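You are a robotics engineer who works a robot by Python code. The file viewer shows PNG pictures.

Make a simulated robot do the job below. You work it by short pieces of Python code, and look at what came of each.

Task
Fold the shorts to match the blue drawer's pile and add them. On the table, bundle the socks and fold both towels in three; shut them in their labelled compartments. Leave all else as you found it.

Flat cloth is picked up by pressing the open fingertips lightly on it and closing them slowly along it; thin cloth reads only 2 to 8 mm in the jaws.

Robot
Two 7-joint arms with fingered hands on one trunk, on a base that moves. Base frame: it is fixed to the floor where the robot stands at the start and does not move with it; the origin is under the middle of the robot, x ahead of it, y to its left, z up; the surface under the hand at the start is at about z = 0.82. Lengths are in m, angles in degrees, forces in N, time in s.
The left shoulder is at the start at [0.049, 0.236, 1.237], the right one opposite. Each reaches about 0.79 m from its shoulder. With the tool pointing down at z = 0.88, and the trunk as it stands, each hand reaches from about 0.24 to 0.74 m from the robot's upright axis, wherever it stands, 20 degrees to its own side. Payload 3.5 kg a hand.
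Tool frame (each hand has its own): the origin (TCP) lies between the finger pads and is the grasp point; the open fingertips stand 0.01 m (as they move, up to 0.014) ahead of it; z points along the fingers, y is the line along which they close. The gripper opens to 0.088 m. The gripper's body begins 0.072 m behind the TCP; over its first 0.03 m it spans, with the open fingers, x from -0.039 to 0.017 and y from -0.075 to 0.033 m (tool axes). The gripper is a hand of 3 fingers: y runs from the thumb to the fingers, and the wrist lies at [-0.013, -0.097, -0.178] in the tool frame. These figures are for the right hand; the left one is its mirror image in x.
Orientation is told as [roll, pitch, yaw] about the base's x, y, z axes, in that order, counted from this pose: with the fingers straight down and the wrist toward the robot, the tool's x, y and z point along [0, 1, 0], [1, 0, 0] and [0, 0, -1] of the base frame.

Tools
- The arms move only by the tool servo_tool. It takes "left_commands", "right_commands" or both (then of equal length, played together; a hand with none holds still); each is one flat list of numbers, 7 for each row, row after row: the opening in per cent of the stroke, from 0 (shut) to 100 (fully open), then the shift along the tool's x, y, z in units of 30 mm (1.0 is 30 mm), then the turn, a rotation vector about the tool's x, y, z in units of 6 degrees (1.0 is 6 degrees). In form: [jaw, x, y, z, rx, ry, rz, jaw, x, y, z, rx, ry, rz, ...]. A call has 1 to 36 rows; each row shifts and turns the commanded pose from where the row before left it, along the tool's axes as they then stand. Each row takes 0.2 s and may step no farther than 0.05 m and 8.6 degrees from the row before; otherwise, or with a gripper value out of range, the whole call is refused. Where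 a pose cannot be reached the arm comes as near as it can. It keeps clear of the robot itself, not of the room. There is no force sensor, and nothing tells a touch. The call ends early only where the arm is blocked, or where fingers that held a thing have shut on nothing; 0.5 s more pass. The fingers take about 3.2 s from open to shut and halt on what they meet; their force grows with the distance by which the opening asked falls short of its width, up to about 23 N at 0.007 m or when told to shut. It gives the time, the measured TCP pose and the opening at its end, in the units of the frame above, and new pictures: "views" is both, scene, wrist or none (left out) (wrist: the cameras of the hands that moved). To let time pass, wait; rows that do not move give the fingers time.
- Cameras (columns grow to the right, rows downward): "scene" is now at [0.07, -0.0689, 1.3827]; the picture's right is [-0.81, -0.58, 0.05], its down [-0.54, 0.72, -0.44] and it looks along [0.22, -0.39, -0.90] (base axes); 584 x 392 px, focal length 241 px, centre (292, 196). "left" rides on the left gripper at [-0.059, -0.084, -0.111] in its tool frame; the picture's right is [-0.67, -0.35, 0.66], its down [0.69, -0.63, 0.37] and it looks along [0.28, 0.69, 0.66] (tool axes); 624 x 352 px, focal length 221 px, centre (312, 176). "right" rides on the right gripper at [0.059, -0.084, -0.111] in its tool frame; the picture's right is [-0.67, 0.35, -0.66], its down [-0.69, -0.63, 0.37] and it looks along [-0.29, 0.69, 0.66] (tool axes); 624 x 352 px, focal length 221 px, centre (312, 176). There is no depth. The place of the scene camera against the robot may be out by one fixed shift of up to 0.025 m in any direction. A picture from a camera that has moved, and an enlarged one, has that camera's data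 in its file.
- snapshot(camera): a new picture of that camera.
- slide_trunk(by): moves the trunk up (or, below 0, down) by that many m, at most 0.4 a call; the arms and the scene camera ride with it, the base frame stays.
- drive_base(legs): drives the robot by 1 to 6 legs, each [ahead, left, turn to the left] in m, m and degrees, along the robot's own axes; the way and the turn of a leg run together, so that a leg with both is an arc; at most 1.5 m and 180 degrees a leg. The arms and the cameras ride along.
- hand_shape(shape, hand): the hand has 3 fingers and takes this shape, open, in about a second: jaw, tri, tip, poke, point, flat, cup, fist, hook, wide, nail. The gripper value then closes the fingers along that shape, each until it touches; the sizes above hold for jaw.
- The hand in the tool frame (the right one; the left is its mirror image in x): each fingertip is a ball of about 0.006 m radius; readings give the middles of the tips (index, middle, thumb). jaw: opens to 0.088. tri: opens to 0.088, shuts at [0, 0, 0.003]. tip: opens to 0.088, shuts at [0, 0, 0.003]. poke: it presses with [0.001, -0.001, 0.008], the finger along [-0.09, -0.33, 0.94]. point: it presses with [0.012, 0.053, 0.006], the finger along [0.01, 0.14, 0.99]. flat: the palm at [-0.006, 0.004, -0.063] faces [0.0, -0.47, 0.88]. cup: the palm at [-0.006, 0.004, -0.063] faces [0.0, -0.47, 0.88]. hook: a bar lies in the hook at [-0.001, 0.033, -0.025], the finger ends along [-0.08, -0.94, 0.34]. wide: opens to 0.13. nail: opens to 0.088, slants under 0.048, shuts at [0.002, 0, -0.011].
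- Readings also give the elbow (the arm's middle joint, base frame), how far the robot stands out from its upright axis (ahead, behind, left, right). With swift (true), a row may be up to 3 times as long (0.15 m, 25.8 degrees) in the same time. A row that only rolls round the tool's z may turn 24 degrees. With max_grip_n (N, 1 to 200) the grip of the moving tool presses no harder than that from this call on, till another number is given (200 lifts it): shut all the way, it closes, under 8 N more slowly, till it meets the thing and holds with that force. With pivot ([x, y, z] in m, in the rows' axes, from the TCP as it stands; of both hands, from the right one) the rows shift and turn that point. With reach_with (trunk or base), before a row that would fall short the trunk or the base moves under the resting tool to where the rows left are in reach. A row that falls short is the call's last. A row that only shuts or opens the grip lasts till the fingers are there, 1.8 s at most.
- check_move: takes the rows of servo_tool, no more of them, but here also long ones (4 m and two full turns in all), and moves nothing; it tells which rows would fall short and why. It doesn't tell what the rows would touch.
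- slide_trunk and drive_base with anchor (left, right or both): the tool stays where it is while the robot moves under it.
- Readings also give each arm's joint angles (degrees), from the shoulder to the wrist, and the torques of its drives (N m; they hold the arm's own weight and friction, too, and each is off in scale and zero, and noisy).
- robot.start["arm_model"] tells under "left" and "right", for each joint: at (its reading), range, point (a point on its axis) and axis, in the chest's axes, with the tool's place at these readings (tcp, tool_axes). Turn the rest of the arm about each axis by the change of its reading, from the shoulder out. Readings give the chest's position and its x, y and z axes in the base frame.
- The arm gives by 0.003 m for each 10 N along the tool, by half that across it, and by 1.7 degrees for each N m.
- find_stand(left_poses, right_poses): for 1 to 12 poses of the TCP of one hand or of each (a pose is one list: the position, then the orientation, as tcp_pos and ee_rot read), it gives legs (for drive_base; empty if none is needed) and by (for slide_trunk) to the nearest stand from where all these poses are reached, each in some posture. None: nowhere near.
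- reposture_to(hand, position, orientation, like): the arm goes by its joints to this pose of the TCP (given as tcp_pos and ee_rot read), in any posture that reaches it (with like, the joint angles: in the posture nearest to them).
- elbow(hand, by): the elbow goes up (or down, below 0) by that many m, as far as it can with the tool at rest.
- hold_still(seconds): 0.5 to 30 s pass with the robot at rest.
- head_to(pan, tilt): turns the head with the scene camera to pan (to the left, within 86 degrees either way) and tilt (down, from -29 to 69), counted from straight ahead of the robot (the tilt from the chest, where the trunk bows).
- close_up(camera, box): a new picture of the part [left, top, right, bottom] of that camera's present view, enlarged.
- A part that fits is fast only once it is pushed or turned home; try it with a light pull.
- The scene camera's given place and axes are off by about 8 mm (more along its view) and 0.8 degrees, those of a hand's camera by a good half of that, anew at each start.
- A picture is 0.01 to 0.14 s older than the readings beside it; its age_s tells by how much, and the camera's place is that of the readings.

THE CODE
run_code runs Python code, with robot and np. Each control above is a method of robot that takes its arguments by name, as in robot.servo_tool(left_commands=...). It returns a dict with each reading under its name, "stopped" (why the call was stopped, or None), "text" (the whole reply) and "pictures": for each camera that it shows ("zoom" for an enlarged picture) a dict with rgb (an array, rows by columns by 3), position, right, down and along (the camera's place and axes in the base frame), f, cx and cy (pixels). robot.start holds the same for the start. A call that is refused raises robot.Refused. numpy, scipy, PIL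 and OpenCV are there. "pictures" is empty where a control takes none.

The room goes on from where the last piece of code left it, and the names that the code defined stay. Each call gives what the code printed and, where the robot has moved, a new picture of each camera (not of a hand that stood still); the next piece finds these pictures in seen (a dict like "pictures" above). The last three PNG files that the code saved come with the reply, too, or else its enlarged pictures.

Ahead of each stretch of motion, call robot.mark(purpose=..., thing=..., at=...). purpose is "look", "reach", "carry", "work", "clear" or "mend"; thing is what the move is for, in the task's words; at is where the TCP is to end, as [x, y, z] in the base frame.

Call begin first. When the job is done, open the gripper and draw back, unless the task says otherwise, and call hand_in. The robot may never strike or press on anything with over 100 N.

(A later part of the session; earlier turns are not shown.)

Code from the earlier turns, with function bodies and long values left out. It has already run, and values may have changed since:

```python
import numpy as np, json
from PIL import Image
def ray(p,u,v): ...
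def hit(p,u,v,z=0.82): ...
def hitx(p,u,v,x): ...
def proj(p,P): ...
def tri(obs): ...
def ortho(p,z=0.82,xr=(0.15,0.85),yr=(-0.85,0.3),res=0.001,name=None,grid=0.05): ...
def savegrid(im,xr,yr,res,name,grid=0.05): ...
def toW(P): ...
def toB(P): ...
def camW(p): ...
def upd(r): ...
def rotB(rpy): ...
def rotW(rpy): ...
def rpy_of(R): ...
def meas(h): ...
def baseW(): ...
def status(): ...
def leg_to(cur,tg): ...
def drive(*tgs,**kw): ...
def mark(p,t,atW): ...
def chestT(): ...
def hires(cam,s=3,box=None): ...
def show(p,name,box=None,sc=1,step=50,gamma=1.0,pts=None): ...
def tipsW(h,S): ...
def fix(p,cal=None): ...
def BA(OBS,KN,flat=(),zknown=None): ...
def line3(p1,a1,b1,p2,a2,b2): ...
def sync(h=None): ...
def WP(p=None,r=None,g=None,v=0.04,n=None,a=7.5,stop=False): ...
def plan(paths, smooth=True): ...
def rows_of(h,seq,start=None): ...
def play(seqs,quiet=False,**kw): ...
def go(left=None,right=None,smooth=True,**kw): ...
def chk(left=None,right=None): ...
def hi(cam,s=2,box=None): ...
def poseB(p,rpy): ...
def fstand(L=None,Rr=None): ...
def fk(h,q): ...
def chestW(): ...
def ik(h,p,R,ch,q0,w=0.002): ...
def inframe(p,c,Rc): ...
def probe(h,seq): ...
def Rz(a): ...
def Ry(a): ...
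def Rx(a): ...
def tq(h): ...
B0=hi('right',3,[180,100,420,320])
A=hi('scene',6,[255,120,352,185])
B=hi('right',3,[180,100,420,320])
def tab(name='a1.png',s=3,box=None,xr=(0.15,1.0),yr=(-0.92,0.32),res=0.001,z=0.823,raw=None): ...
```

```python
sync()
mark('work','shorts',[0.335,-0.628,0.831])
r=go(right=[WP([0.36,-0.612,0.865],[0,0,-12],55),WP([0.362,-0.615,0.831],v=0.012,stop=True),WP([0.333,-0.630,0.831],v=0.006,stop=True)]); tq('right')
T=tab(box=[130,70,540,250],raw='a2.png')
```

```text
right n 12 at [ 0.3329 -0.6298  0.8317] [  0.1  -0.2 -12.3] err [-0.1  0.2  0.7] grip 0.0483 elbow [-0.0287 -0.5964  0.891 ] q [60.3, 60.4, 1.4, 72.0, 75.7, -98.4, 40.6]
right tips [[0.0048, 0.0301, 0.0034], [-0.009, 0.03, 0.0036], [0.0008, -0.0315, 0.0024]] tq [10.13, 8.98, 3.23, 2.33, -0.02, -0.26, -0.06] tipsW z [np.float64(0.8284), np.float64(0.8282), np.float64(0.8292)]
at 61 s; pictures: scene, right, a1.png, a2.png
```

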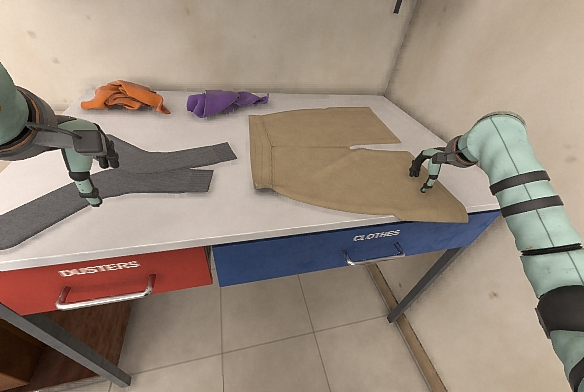

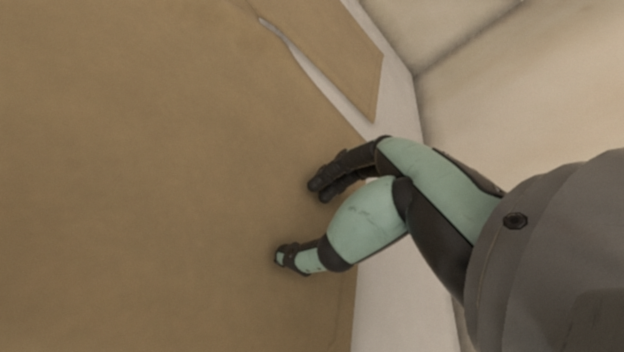

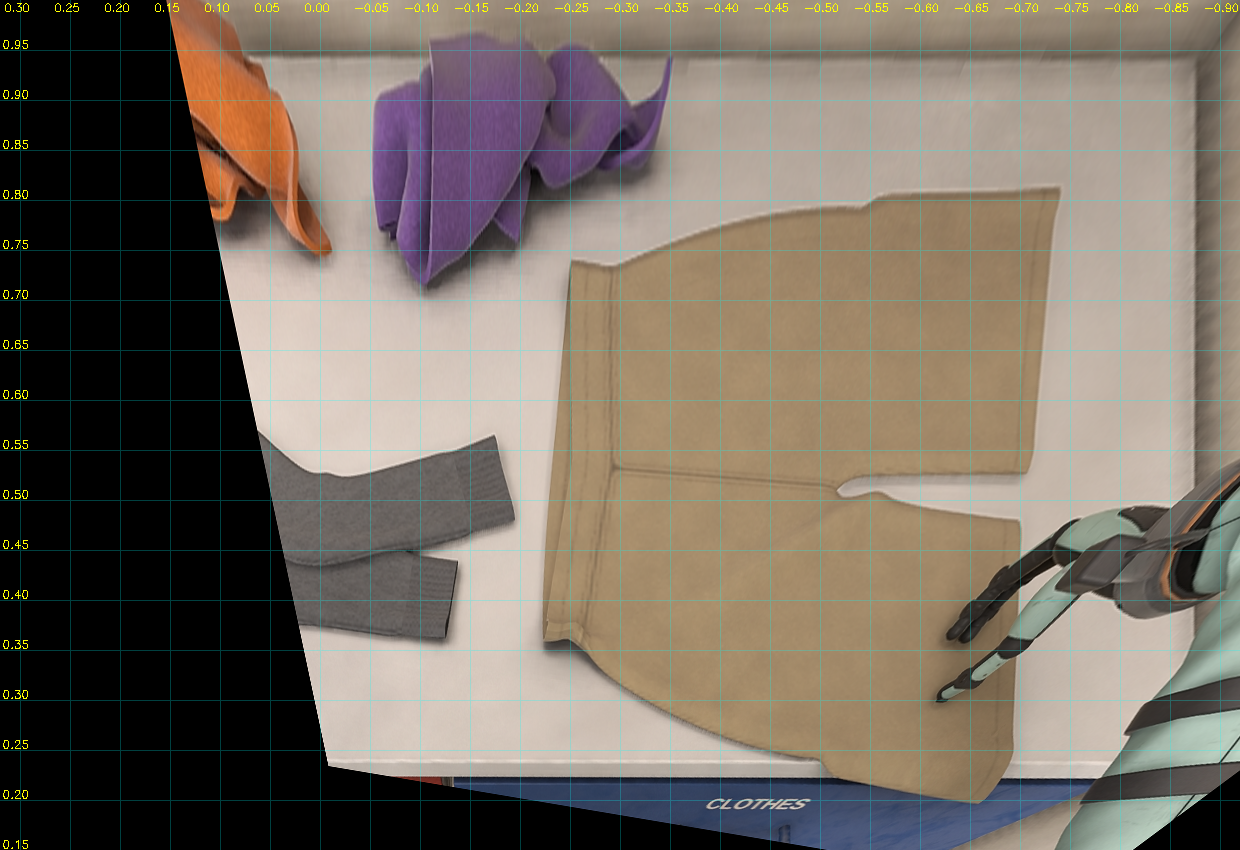

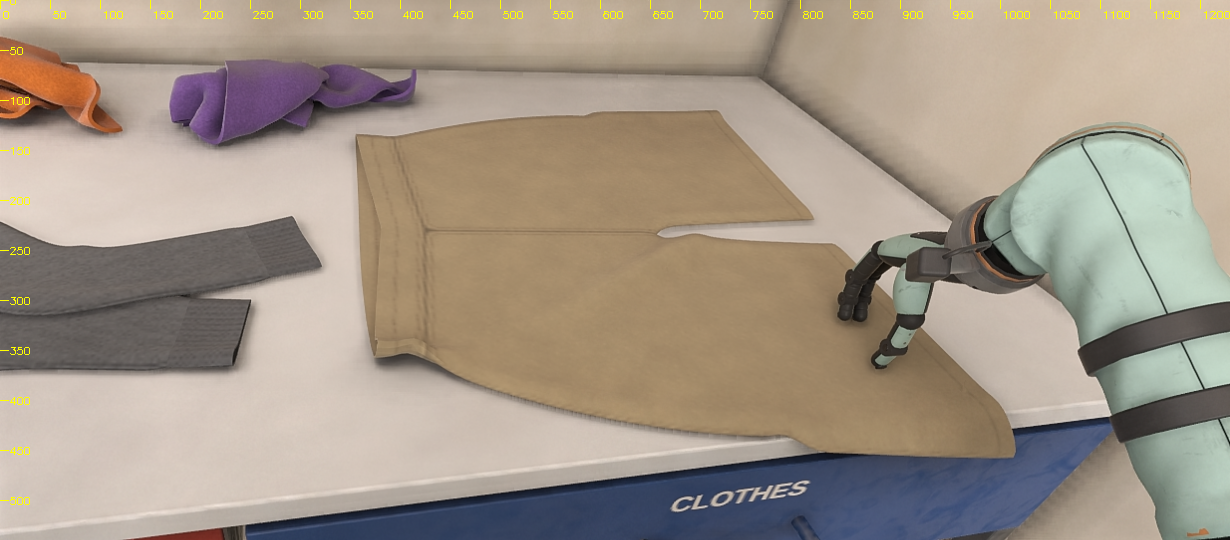

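```python
r=go(right=[WP([0.322,-0.633,0.831],v=0.006,stop=True)],quiet=True)
def relpose(p,rpy,bt,bc=None):
    # pose (p,rpy) wanted when base is at bt -> equivalent pose now (base at bc)
    bc=baseW() if bc is None else bc
    R=Rz(bc[2]-bt[2]); return R@(np.array(p)-[bt[0],bt[1],0])+[bc[0],bc[1],0], R@(rpy if np.shape(rpy)==(3,3) else rotW(rpy))
bt=[0.02,-0.37,8]
pr,Rr=relpose([0.775,-0.695,0.875],[0,0,-5.5],bt); pl,Rl=relpose([0.70,-0.272,0.875],[0,0,-5.5],bt); print(pr,pl)
mark('reach','shorts',[0.775,-0.695,0.92])
r=go(right=[WP([0.322,-0.633,0.86],v=0.015),WP(pr,Rr,54)],left=[WP([0.29,-0.03,0.93],v=0.03),WP(pl,Rl,54)])
r=upd(robot.slide_trunk(by=0.045)); status()
r=drive(bt); status(); sync()
T=tab(raw='a2.png',s=2)
```

```text
[ 0.3568 -0.5682  0.875 ] [ 0.3429 -0.1388  0.875 ]
left n 6 at [ 0.3415 -0.139   0.8764] [ -0.2   0.1 -13.6] err [-1.4 -0.2  1.4] grip 0.0483 elbow [0.0835 0.0844 0.91  ] q [90.9, 18.8, -27.1, 75.6, 69.1, -115.8, 71.4]
right n 6 at [ 0.3572 -0.5686  0.8748] [  0.4  -0.2 -13.7] err [ 0.4 -0.4 -0.2] grip 0.0475 elbow [ 0.0059 -0.5712  0.912 ] q [70.7, 57.3, -5.2, 73.3, 75.7, -107.2, 52.8]
t 65.3 stopped None baseW [-0.3441 -0.1388 -0.2   ] chestW [-0.2868 -0.1382  1.0426] trunk [-0.13, 0.325] out [0.76, 0.25, 0.3, 0.5]
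left [ 0.3435 -0.1397  0.9193] [ -0.2   0.3 -13.7] grip 0.0485 elbow [0.0572 0.0594 0.959 ] q [86.4, 11.8, -19.8, 67.3, 59.1, -111.3, 61.6]
right [ 0.3589 -0.5695  0.9176] [  0.5   0.1 -13.7] grip 0.0473 elbow [-0.003  -0.5581  0.975 ] q [70.6, 54.0, -8.9, 65.1, 71.8, -101.1, 47.7]
t 68.5 stopped None baseW [ 0.0167 -0.3676  8.2   ] chestW [ 0.0764 -0.3577  1.0429] trunk [-0.129, 0.326] out [0.76, 0.26, 0.3, 0.5]
left [ 0.6995 -0.2663  0.9216] [-0.1  0.  -5.2] grip 0.0485 elbow [ 0.3888 -0.1111  0.959 ] q [86.3, 11.9, -19.8, 67.7, 59.2, -111.6, 61.8]
right [ 0.7783 -0.6892  0.9204] [ 0.5 -0.1 -5.2] grip 0.0473 elbow [ 0.4197 -0.7314  0.975 ] q [70.6, 54.1, -8.8, 65.4, 72.0, -101.3, 47.9]
at 69 s; pictures: scene, right, left, a1.png, a2.png
```

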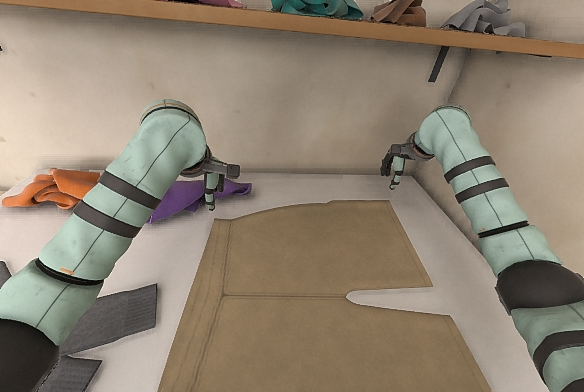

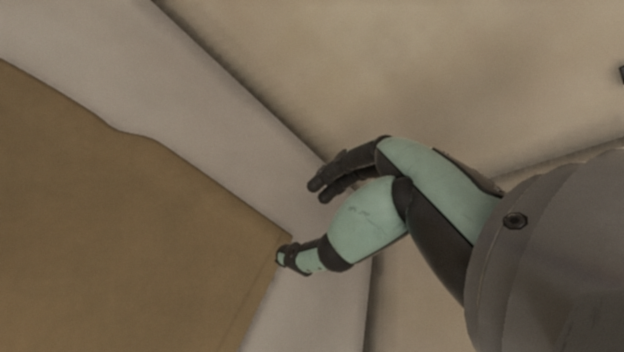

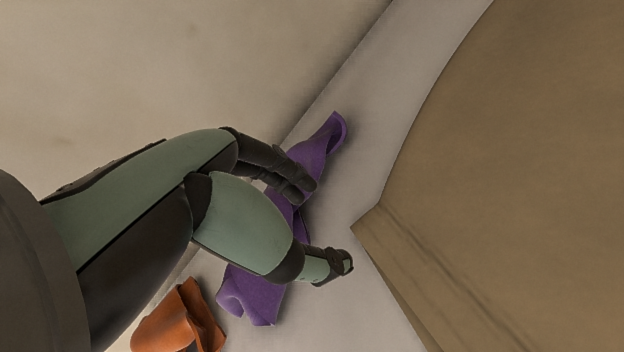

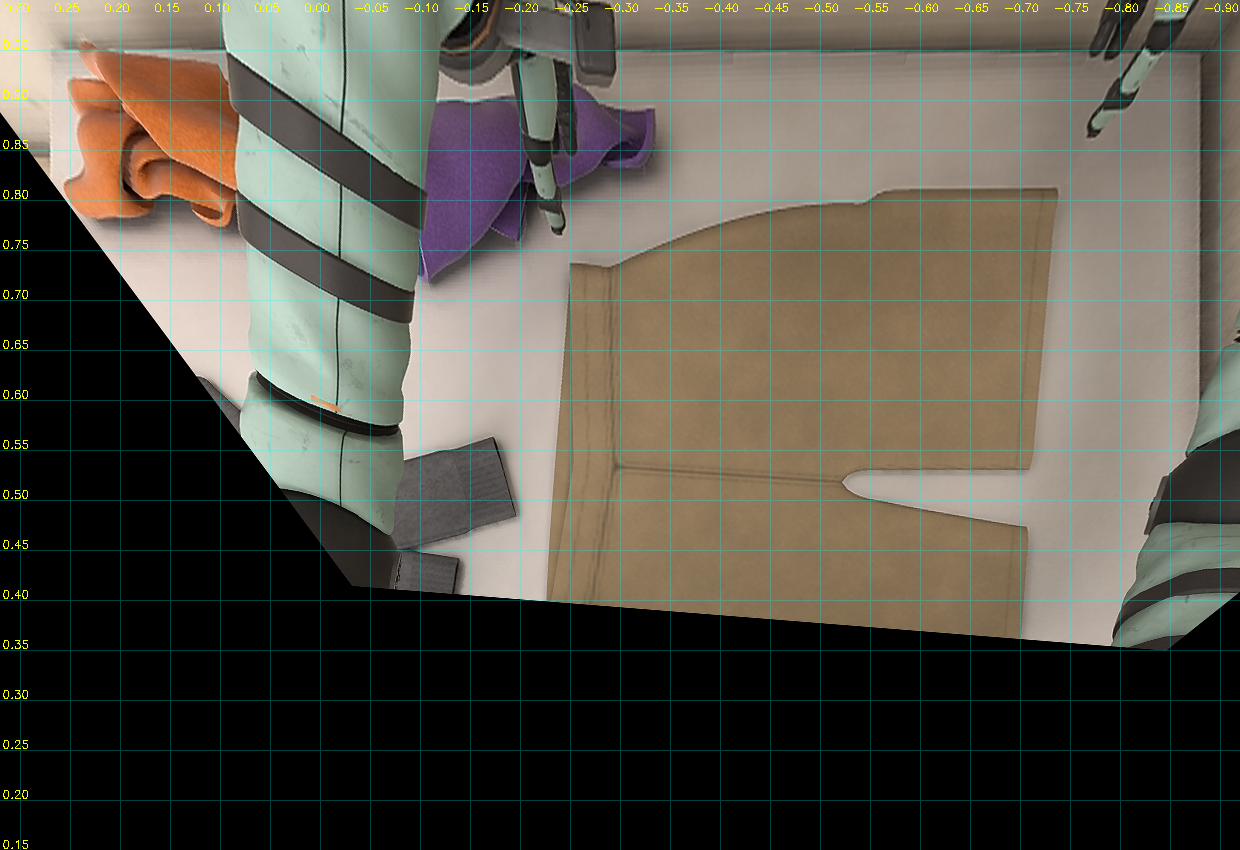

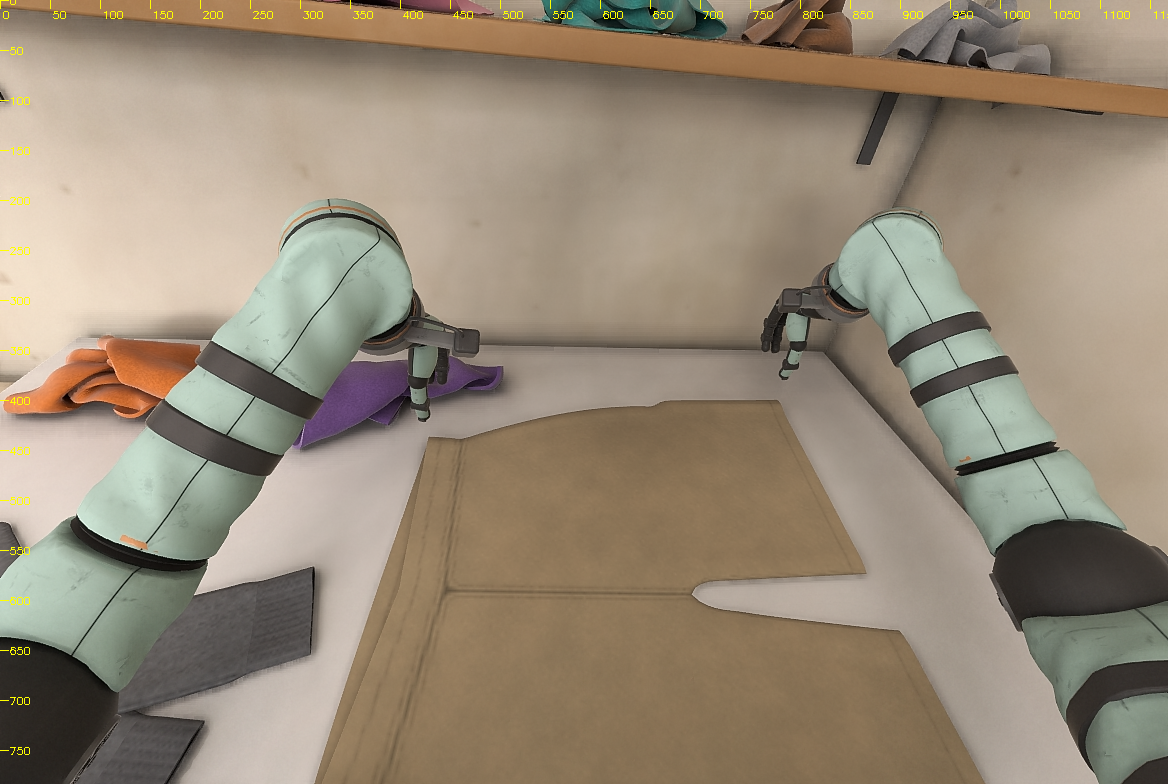

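```python
sync()
dv=np.array([np.cos(np.radians(-4.5)),np.sin(np.radians(-4.5)),0])
pl=np.array([0.727,-0.277,0.828]); pr=np.array([0.805,-0.700,0.828]); up=np.array([0,0,1.])
mark('reach','shorts',pr)
r=go(right=[WP(pr+up*0.022,[0,1.5,-4.5],54,v=0.03),WP(pr,v=0.008,stop=True)],left=[WP(pl+up*0.022,[0,1.5,-4.5],54,v=0.03),WP(pl,v=0.008)]); tq('left');tq('right')
```

```text
left n 6 at [ 0.7268 -0.2771  0.8312] [ 0.2  1.4 -4.8] err [-0.2 -0.1  3.2] grip 0.0473 elbow [ 0.386  -0.1233  0.952 ] q [85.8, 10.2, -29.5, 51.7, 52.6, -89.3, 53.7]
right n 6 at [ 0.8047 -0.7003  0.8307] [-0.3  1.3 -4.6] err [-0.3 -0.3  2.7] grip 0.0475 elbow [ 0.4262 -0.7099  0.958 ] q [70.1, 48.8, -12.1, 49.4, 63.3, -83.1, 33.9]
left tips [[-0.0051, 0.0304, 0.0037], [0.0093, 0.0301, 0.0025], [0.0002, -0.0284, 0.0026]] tq [11.83, 1.61, 1.96, 1.36, 0.22, -0.15, -0.12] tipsW z [np.float64(0.8267), np.float64(0.828), np.float64(0.8293)]
right tips [[0.0048, 0.0301, 0.0034], [-0.0087, 0.03, 0.0028], [0.0007, -0.0301, 0.0029]] tq [11.32, 6.23, 2.12, 2.21, -0.18, -0.43, -0.07] tipsW z [np.float64(0.8266), np.float64(0.8273), np.float64(0.8285)]
at 70 s; pictures: scene, right, left
```

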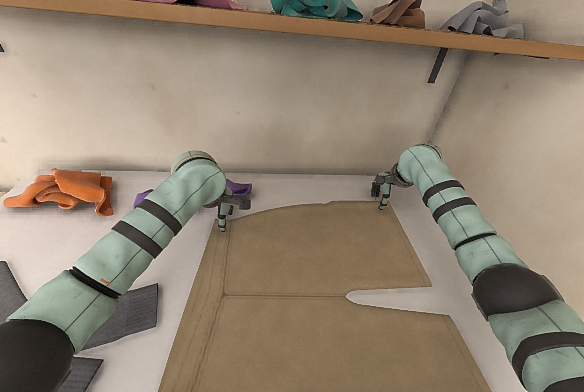

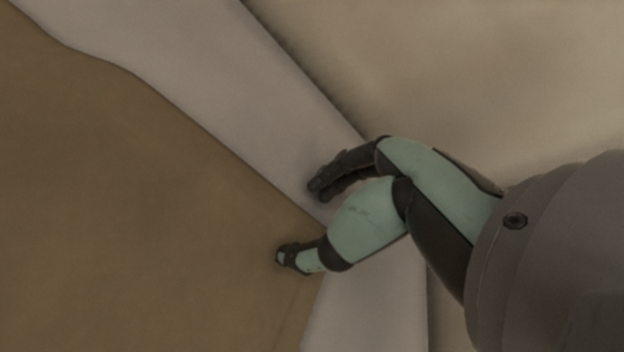

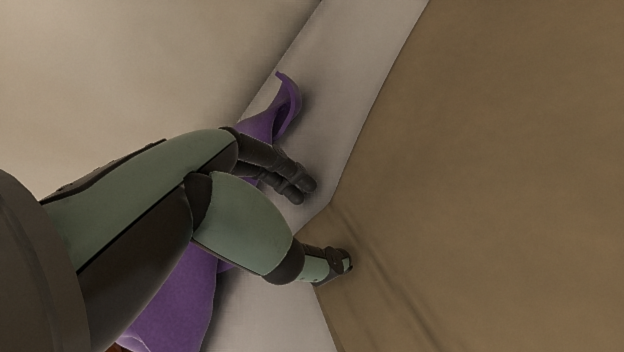

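```python
mark('work','shorts',pr-dv*0.04+up*0.04)
r=go(right=[WP(pr-dv*0.023+up*0.001,g=0,n=11,stop=True),WP(n=3,stop=True)],left=[WP(pl-dv*0.023+up*0.001,g=0,n=11),WP(n=3)],smooth=False)
r=go(right=[WP(pr-dv*0.04+up*0.045,n=3)],left=[WP(pl-dv*0.04+up*0.04,n=3)]); tq('left');tq('right')
A=hi('left',3,[200,100,440,320]); B=hi('right',3,[180,100,420,320]); 
Image.fromarray(np.hstack([A['rgb'],B['rgb']])).save('a1.png')
```

```text
left n 14 at [ 0.704  -0.2763  0.8305] [ 0.1  1.3 -4.8] err [-0.  -1.1  1.5] grip 0.0071 elbow [ 0.3776 -0.108   0.928 ] q [80.8, 11.8, -28.9, 63.2, 53.5, -96.6, 59.2]
right n 14 at [ 0.7821 -0.6981  0.8296] [-0.2  1.6 -4.7] err [0.  0.1 0.6] grip 0.0088 elbow [ 0.4088 -0.7293  0.94  ] q [63.8, 50.9, -10.4, 60.9, 65.8, -88.5, 40.6]
left n 3 at [ 0.687  -0.2733  0.8671] [ 0.2  1.3 -4.7] err [-0.1  0.5 -0.9] grip 0.0069 elbow [ 0.3779 -0.1017  0.93  ] q [80.8, 12.7, -25.9, 70.9, 58.0, -107.5, 64.4]
right n 3 at [ 0.7653 -0.6973  0.8726] [-0.2  1.5 -4.7] err [ 0.2 -0.5 -0.4] grip 0.0076 elbow [ 0.4043 -0.743   0.95  ] q [63.6, 54.0, -8.3, 68.6, 71.2, -98.0, 46.8]
left tips [[-0.0047, 0.0094, 0.0032], [0.0086, 0.0111, 0.0021], [0.004, -0.0009, -0.0013]] tq [15.8, 2.51, 5.1, 3.32, -0.21, -0.04, -0.06] tipsW z [np.float64(0.8637), np.float64(0.8648), np.float64(0.8684)]
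right tips [[0.0008, 0.0096, 0.0034], [-0.0093, 0.008, 0.0015], [0.0001, -0.0017, -0.0001]] tq [13.44, 8.81, 4.35, 3.15, -0.17, 0.02, -0.06] tipsW z [np.float64(0.8689), np.float64(0.8709), np.float64(0.8727)]
at 75 s; pictures: scene, right, left, a1.png
```

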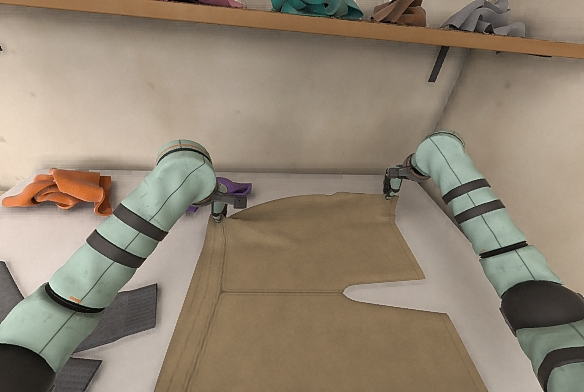

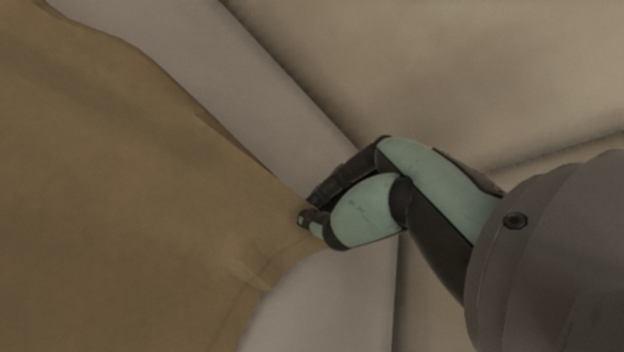

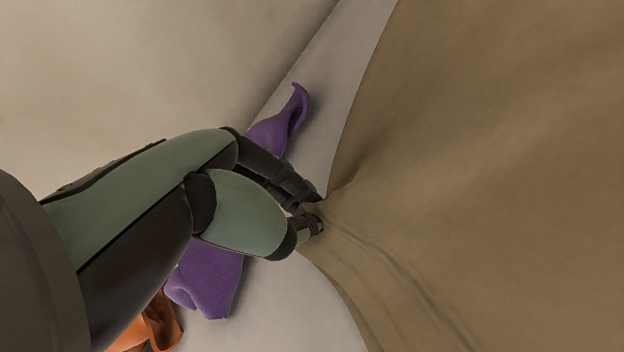

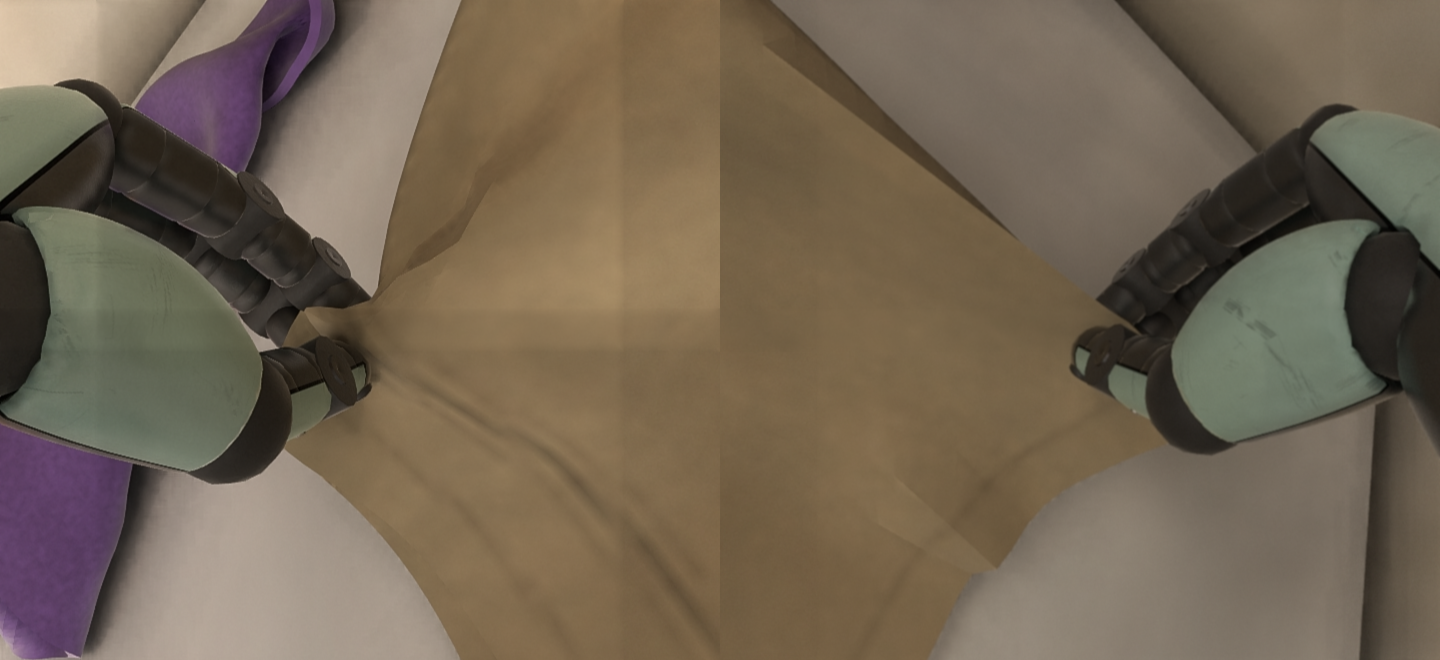

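```python
def base_for(Lt,Rt):
    L,R_=meas('left')[0][:2],meas('right')[0][:2]; b=baseW()
    a=np.arctan2(*(np.array(Lt)-Rt)[::-1])-np.arctan2(*(L-R_)[::-1]); M=Rz(np.degrees(a))[:2,:2]
    p=(np.array(Lt)+Rt)/2+M@(b[:2]-(L+R_)/2); return [p[0],p[1],b[2]+np.degrees(a)]
mark('work','shorts',[0.545,-0.69,1.06])
r=go(left=[WP([0.645,-0.272,0.90],[0,-8,3],v=0.02)],right=[WP([0.725,-0.692,0.975],[0,-8,3],v=0.025)])
bt=base_for([0.555,-0.267],[0.545,-0.690]); print(bt)
r=drive(bt); status()
r=upd(robot.slide_trunk(by=0.075)); status(); sync()
r=upd(robot.head_to(pan=-22,tilt=34))
```

```text
left n 5 at [ 0.6451 -0.2716  0.8997] [-0.1 -8.   2.9] err [ 0.1  0.4 -0.3] grip 0.0067 elbow [ 0.3621 -0.0895  0.899 ] q [74.3, 13.5, -26.5, 92.2, 54.3, -121.3, 82.4]
right n 5 at [ 0.7248 -0.6917  0.9747] [ 0.1 -8.1  2.8] err [-0.2  0.3 -0.3] grip 0.0076 elbow [ 0.38   -0.7829  0.97  ] q [60.0, 62.6, -0.7, 86.9, 82.6, -104.1, 49.7]
[np.float64(-0.07951345355493367), np.float64(-0.22703008769767252), np.float64(-3.8917290315267046)]
t 78.5 stopped None baseW [-0.0782 -0.2249 -3.4   ] chestW [-0.0214 -0.2306  1.0427] trunk [-0.129, 0.326] out [0.69, 0.26, 0.3, 0.54]
left [ 0.5527 -0.2652  0.899 ] [-0.1 -7.9 -9.1] grip 0.0059 elbow [ 0.3139 -0.0281  0.899 ] q [74.3, 13.4, -26.5, 92.2, 54.3, -121.5, 82.5]
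right [ 0.5437 -0.6925  0.9736] [ 0.2 -8.  -9.2] grip 0.0076 elbow [ 0.1872 -0.7087  0.97  ] q [60.0, 62.6, -0.8, 86.8, 82.6, -104.1, 49.6]
t 80.1 stopped None baseW [-0.0782 -0.2249 -3.4   ] chestW [-0.055  -0.2289  1.1256] trunk [-0.204, 0.251] out [0.69, 0.26, 0.31, 0.54]
left [ 0.5531 -0.2653  0.972 ] [-0.2 -8.  -9.1] grip 0.0059 elbow [ 0.2496 -0.0916  0.965 ] q [65.1, -4.3, -8.4, 82.4, 30.1, -111.5, 58.2]
right [ 0.5439 -0.6921  1.0467] [ 0.3 -8.2 -9.2] grip 0.0076 elbow [ 0.1613 -0.7087  1.086 ] q [61.2, 64.9, -17.2, 78.1, 82.1, -89.7, 45.5]
at 81 s; pictures: scene, right, left
```

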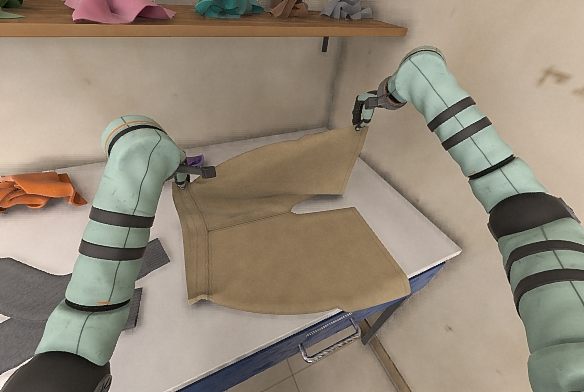

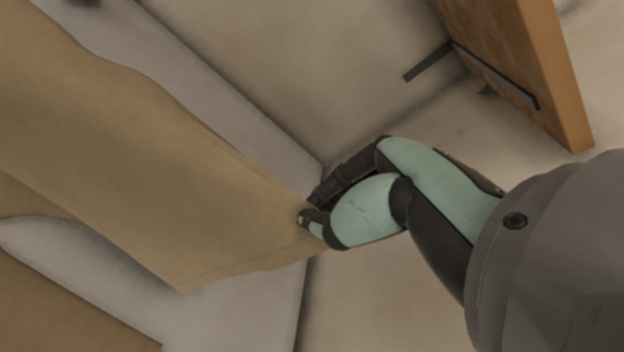

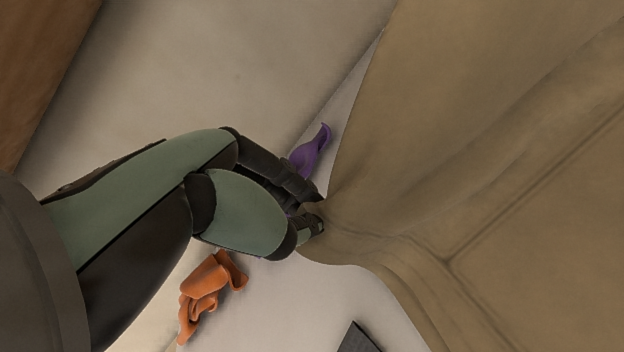

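```python
r=go(left=[WP([0.54,-0.265,0.972],[0,-14,0],v=0.02)],right=[WP([0.515,-0.69,1.08],[0,-14,0],v=0.02)])
bt=base_for([0.485,-0.268],[0.40,-0.685]); print(bt)
A=hi('scene',3,[150,100,450,330]); show(A,'a1.png')
r=drive(bt); status(); sync()
A=hi('scene',3,[150,80,450,330]); show(A,'a2.png')
```

```text
left n 3 at [ 0.5389 -0.2651  0.9747] [  0.3 -14.2  -0.1] err [-1.1 -0.1  2.7] grip 0.0059 elbow [ 0.2433 -0.084   0.951 ] q [62.2, -3.0, -17.0, 88.2, 24.1, -114.5, 72.0]
right n 3 at [ 0.5142 -0.6894  1.0821] [ -0.  -13.9   0.2] err [-0.8  0.6  2.1] grip 0.0073 elbow [ 0.1278 -0.7304  1.089 ] q [54.6, 70.7, -9.3, 86.3, 89.8, -85.8, 36.7]
[np.float64(-0.12014440206779697), np.float64(-0.14060060014675346), np.float64(-11.585428859715696)]
t 84.8 stopped None baseW [ -0.1207  -0.1396 -11.6   ] chestW [-0.097  -0.1468  1.1251] trunk [-0.203, 0.251] out [0.66, 0.26, 0.31, 0.56]
left [ 0.4863 -0.2679  0.9738] [  0.2 -13.9  -8.2] grip 0.0059 elbow [ 0.2193 -0.0461  0.951 ] q [62.3, -3.1, -16.8, 87.9, 24.1, -114.4, 72.0]
right [ 0.4012 -0.6845  1.0819] [  0.  -13.8  -8.1] grip 0.0073 elbow [ 0.0125 -0.67    1.089 ] q [54.6, 70.6, -9.4, 86.1, 89.8, -85.8, 36.6]
at 85 s; pictures: scene, right, left, a1.png, a2.png
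```

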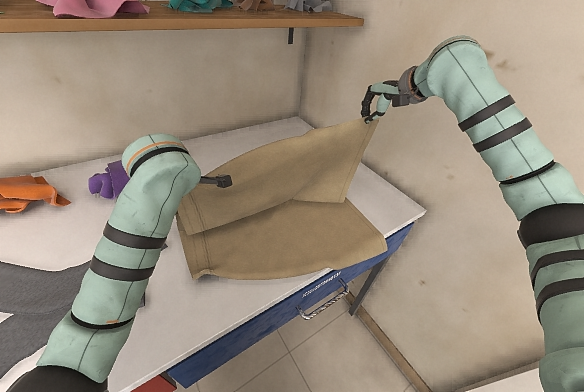

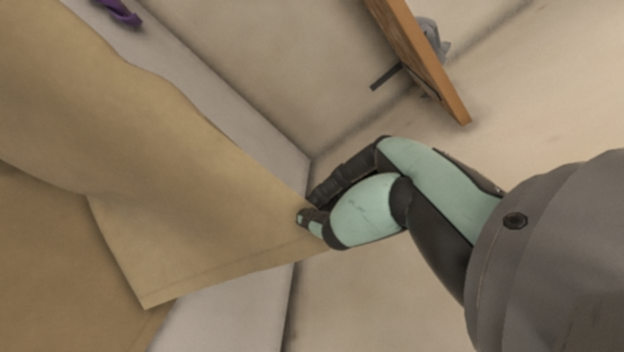

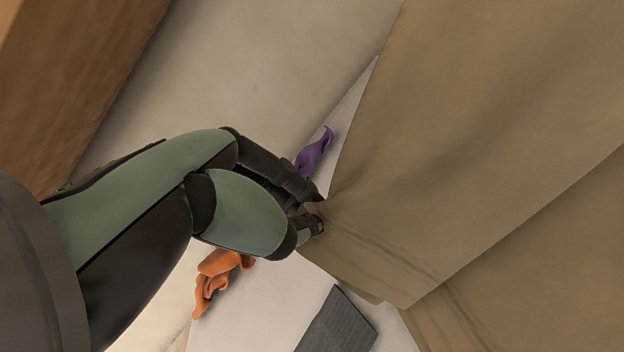

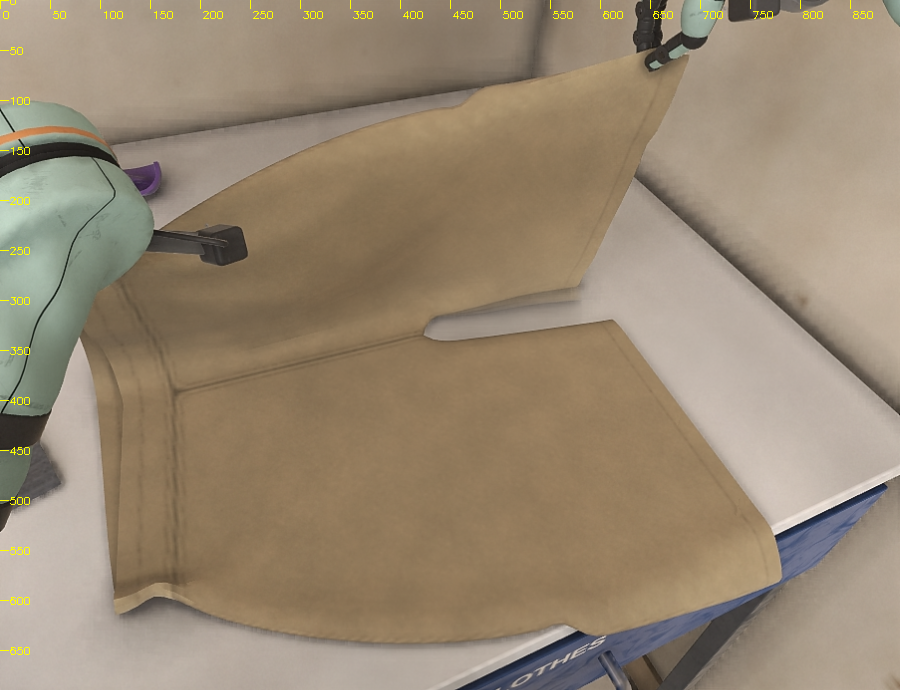

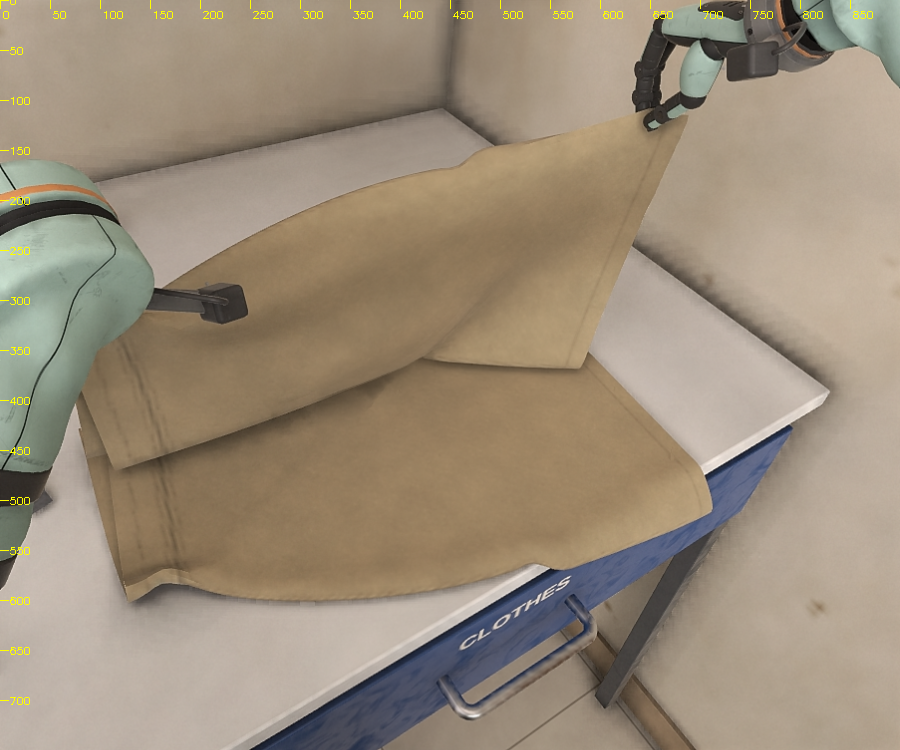

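```python
def cur(cam):
    p=camW(robot.snapshot(camera=cam)['pictures'][cam]); p['cam']=cam; p['hd']=baseW()[2]; return fix(p)
Af=fix(A); Rr_=cur('right'); Ll_=cur('left')
print('inner hem',tri([(Af,582,368),(Rr_,143,309)]))
print('crotch',tri([(Af,424,358),(Rr_,87,195)]))
print('waist loop',tri([(Af,115,468),(Ll_,405,309)]))
print('near waist corner',hit(Af,128,598,0.825),'near inner hem',hit(Af,590,353,0.824),'hem at table edge',hit(Af,703,475,0.824), 'hip',hit(Af,300,600,0.824))
B=hi('left',2); show(B,'a1.png')
```

```text
inner hem (array([ 0.3859, -0.6674,  0.8313]), [array([-0.5, -0.2]), array([-0.1,  0.6])])
crotch (array([ 0.4733, -0.5378,  0.8305]), [array([0.2, 0.3]), array([ 0.1, -0.2])])
waist loop (array([ 0.4689, -0.2431,  0.8518]), [array([-1.8, -0.9]), array([1.9, 0.4])])
near waist corner [ 0.3718 -0.2202  0.825 ] near inner hem [ 0.403  -0.6968  0.824 ] hem at table edge [ 0.2349 -0.6774  0.824 ] hip [ 0.3087 -0.3239  0.824 ]
at 86 s; pictures: a1.png
```

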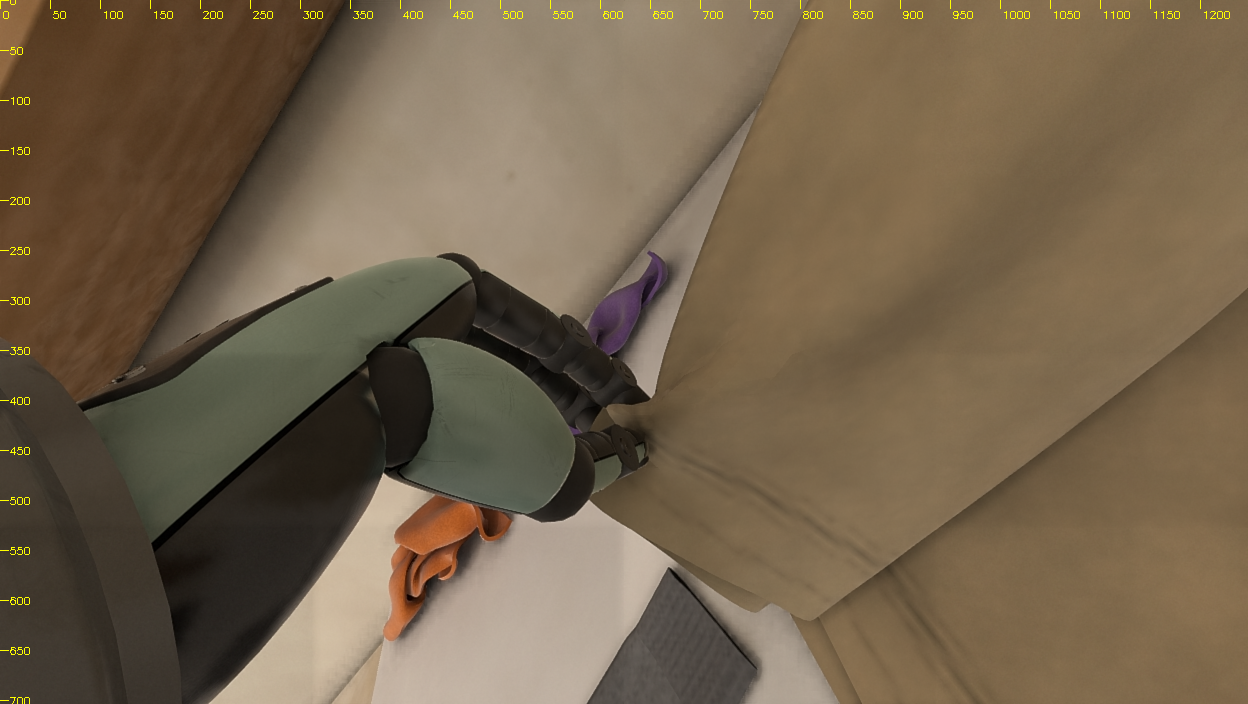

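```python
sync()
mark('work','shorts',[0.30,-0.68,0.93])
r=go(right=[WP([0.43,-0.686,1.097],[0,-8,-4.5],v=0.02),WP([0.505,-0.692,1.097],v=0.02,stop=True),WP([0.492,-0.692,1.078],v=0.012),WP([0.445,-0.69,1.045],[0,-14,-4.5],v=0.02),WP([0.35,-0.684,0.968],[0,-22,-4.5],v=0.025)],
     left=[WP([0.50,-0.269,0.985],[0,-12,-4.5],v=0.02),WP([0.515,-0.272,0.988]),WP([0.505,-0.271,0.975]),WP([0.48,-0.269,0.955],[0,-16,-4.5]),WP([0.43,-0.266,0.915],[0,-22,-4.5])])
A=hi('scene',3,[150,100,450,330]); show(A,'a1.png')
```

```text
left n 16 at [ 0.4298 -0.2662  0.9148] [ -0.1 -22.1  -4.4] err [-0.2 -0.2 -0.2] grip 0.0057 elbow [0.2359 0.025  0.937 ] q [58.4, 12.4, -46.0, 100.4, 30.7, -119.7, 104.8]
right n 16 at [ 0.3494 -0.6844  0.9674] [  0.1 -21.9  -4.5] err [-0.6 -0.4 -0.6] grip 0.0073 elbow [-0.0871 -0.6738  1.02  ] q [20.4, 68.8, 4.5, 101.7, 77.7, -58.0, 26.0]
at 90 s; pictures: scene, right, left, a1.png
```

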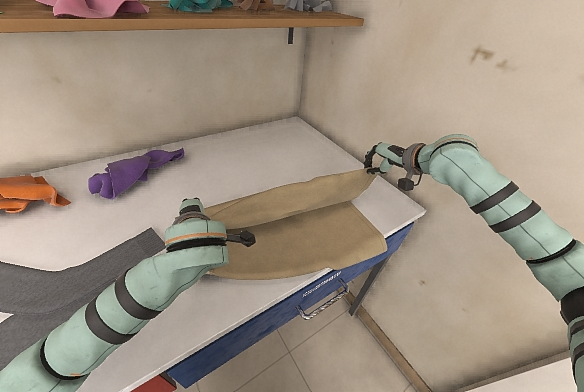

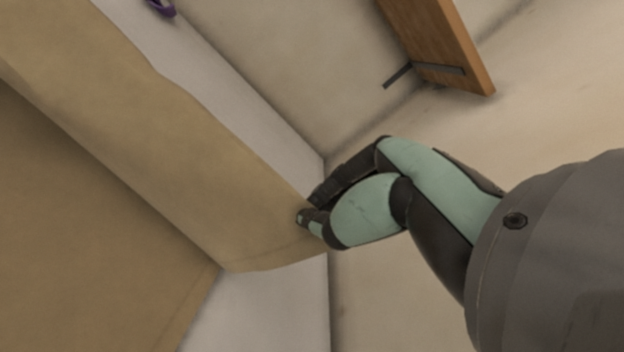

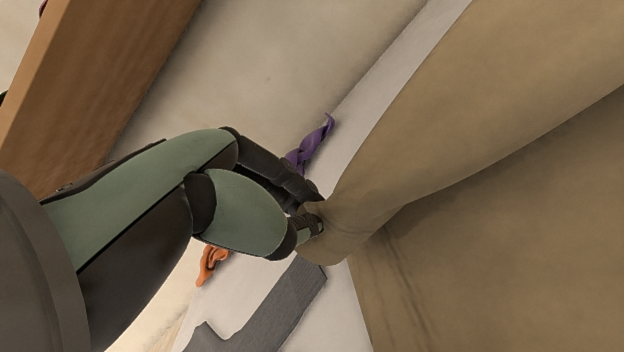

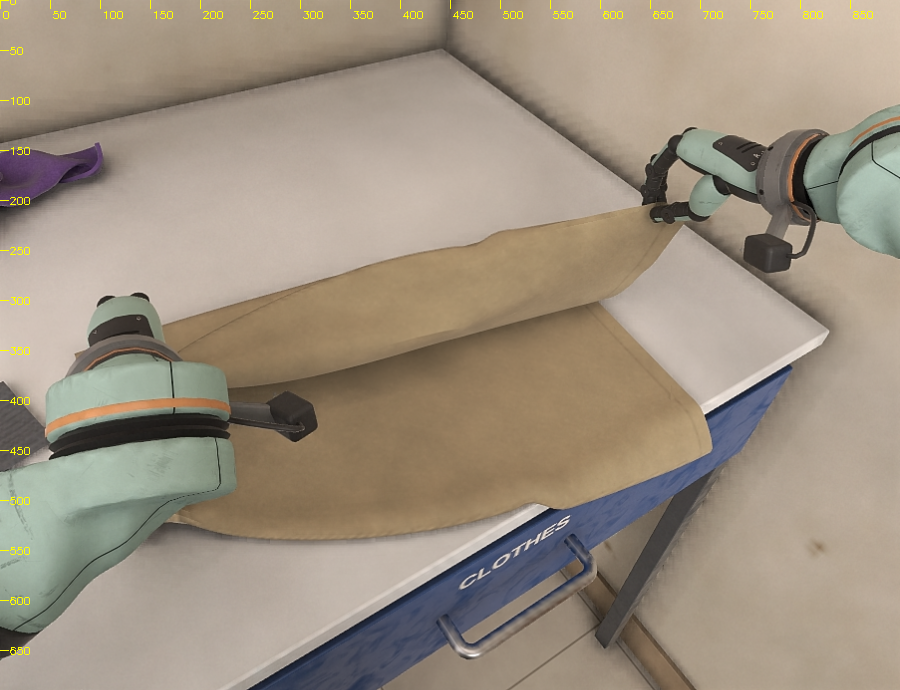

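```python
mark('work','shorts',[0.21,-0.677,0.845])
r=go(right=[WP([0.265,-0.68,0.89],[0,-28,-4.5],v=0.025),WP([0.21,-0.677,0.845],[0,-33,-4.5],v=0.018)],
     left=[WP([0.392,-0.262,0.875],[0,-28,-4.5]),WP([0.368,-0.258,0.848],[0,-33,-4.5])])
T=tab(box=[130,120,450,330],raw='a2.png',xr=(0.1,0.75),yr=(-0.85,-0.05),res=0.0008,z=0.828)
```

```text
left n 9 at [ 0.3667 -0.2591  0.8485] [ -0.1 -32.9  -4.5] err [-1.3 -1.1  0.5] grip 0.0057 elbow [0.1983 0.0519 0.893 ] q [48.4, 14.0, -62.5, 105.8, 10.7, -118.5, 116.4]
right n 9 at [ 0.2094 -0.6771  0.8447] [ -0.2 -33.2  -4.3] err [-0.6 -0.1 -0.3] grip 0.0071 elbow [-0.2495 -0.6047  0.959 ] q [-19.8, 52.0, 18.3, 114.0, 73.9, -23.4, -7.5]
at 93 s; pictures: scene, right, left, a1.png, a2.png
```

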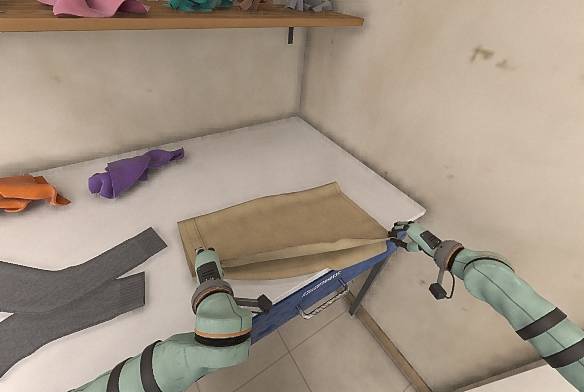

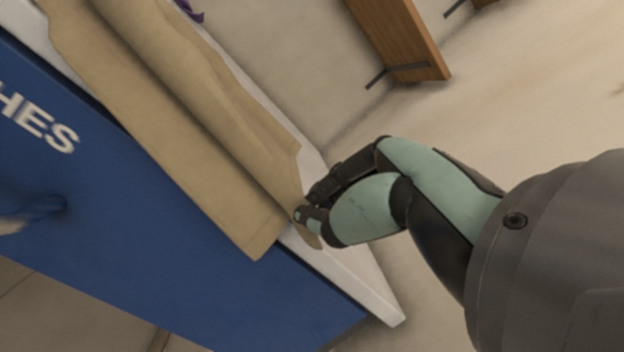

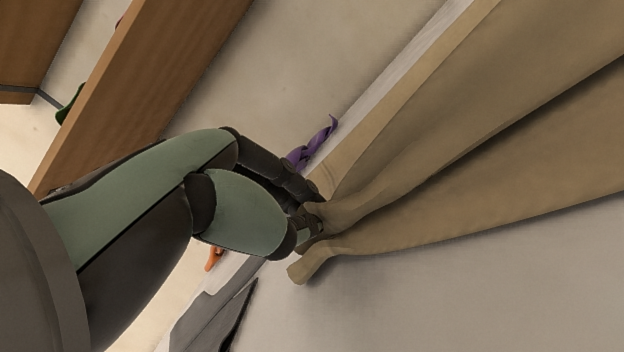

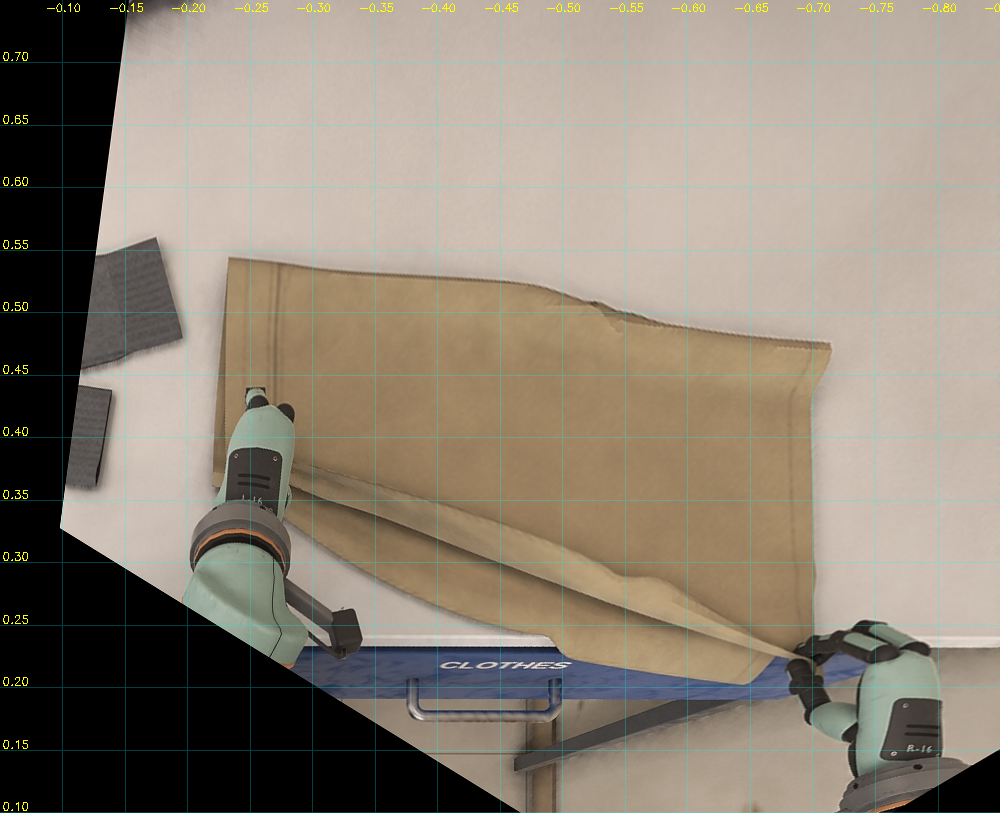

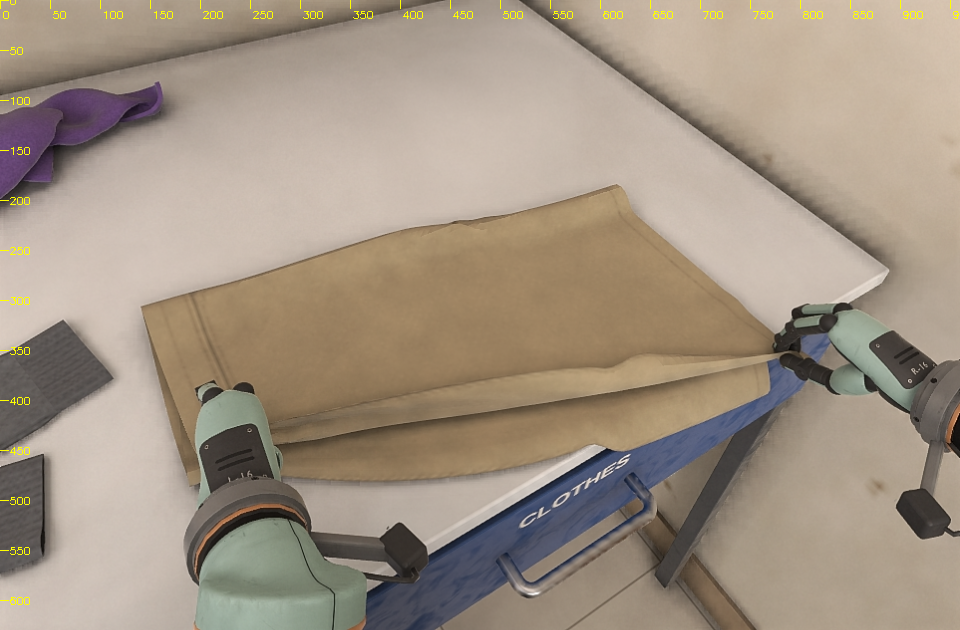

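```python
r=go(right=[WP([0.192,-0.664,0.83],[0,-70,-4.5],v=0.012)],left=[WP([0.36,-0.26,0.848],[0,-45,-4.5])])
T=tab(box=[130,120,450,330],raw='a2.png',xr=(0.1,0.75),yr=(-0.85,-0.05),res=0.0008,z=0.828)
```

```text
left n 5 at [ 0.3596 -0.2597  0.848 ] [ -0.  -45.2  -4.5] err [-0.4  0.3  0. ] grip 0.0057 elbow [0.1975 0.0548 0.893 ] q [48.7, 14.7, -71.2, 103.2, -1.8, -119.1, 124.3]
right n 5 at [ 0.1919 -0.6633  0.8298] [  0.  -70.1  -4.4] err [-0.1  0.7 -0.2] grip 0.0061 elbow [-0.1883 -0.4362  0.831 ] q [-7.0, 8.7, 38.1, 97.2, 145.8, -56.1, -91.8]
at 95 s; pictures: scene, right, left, a1.png, a2.png
```

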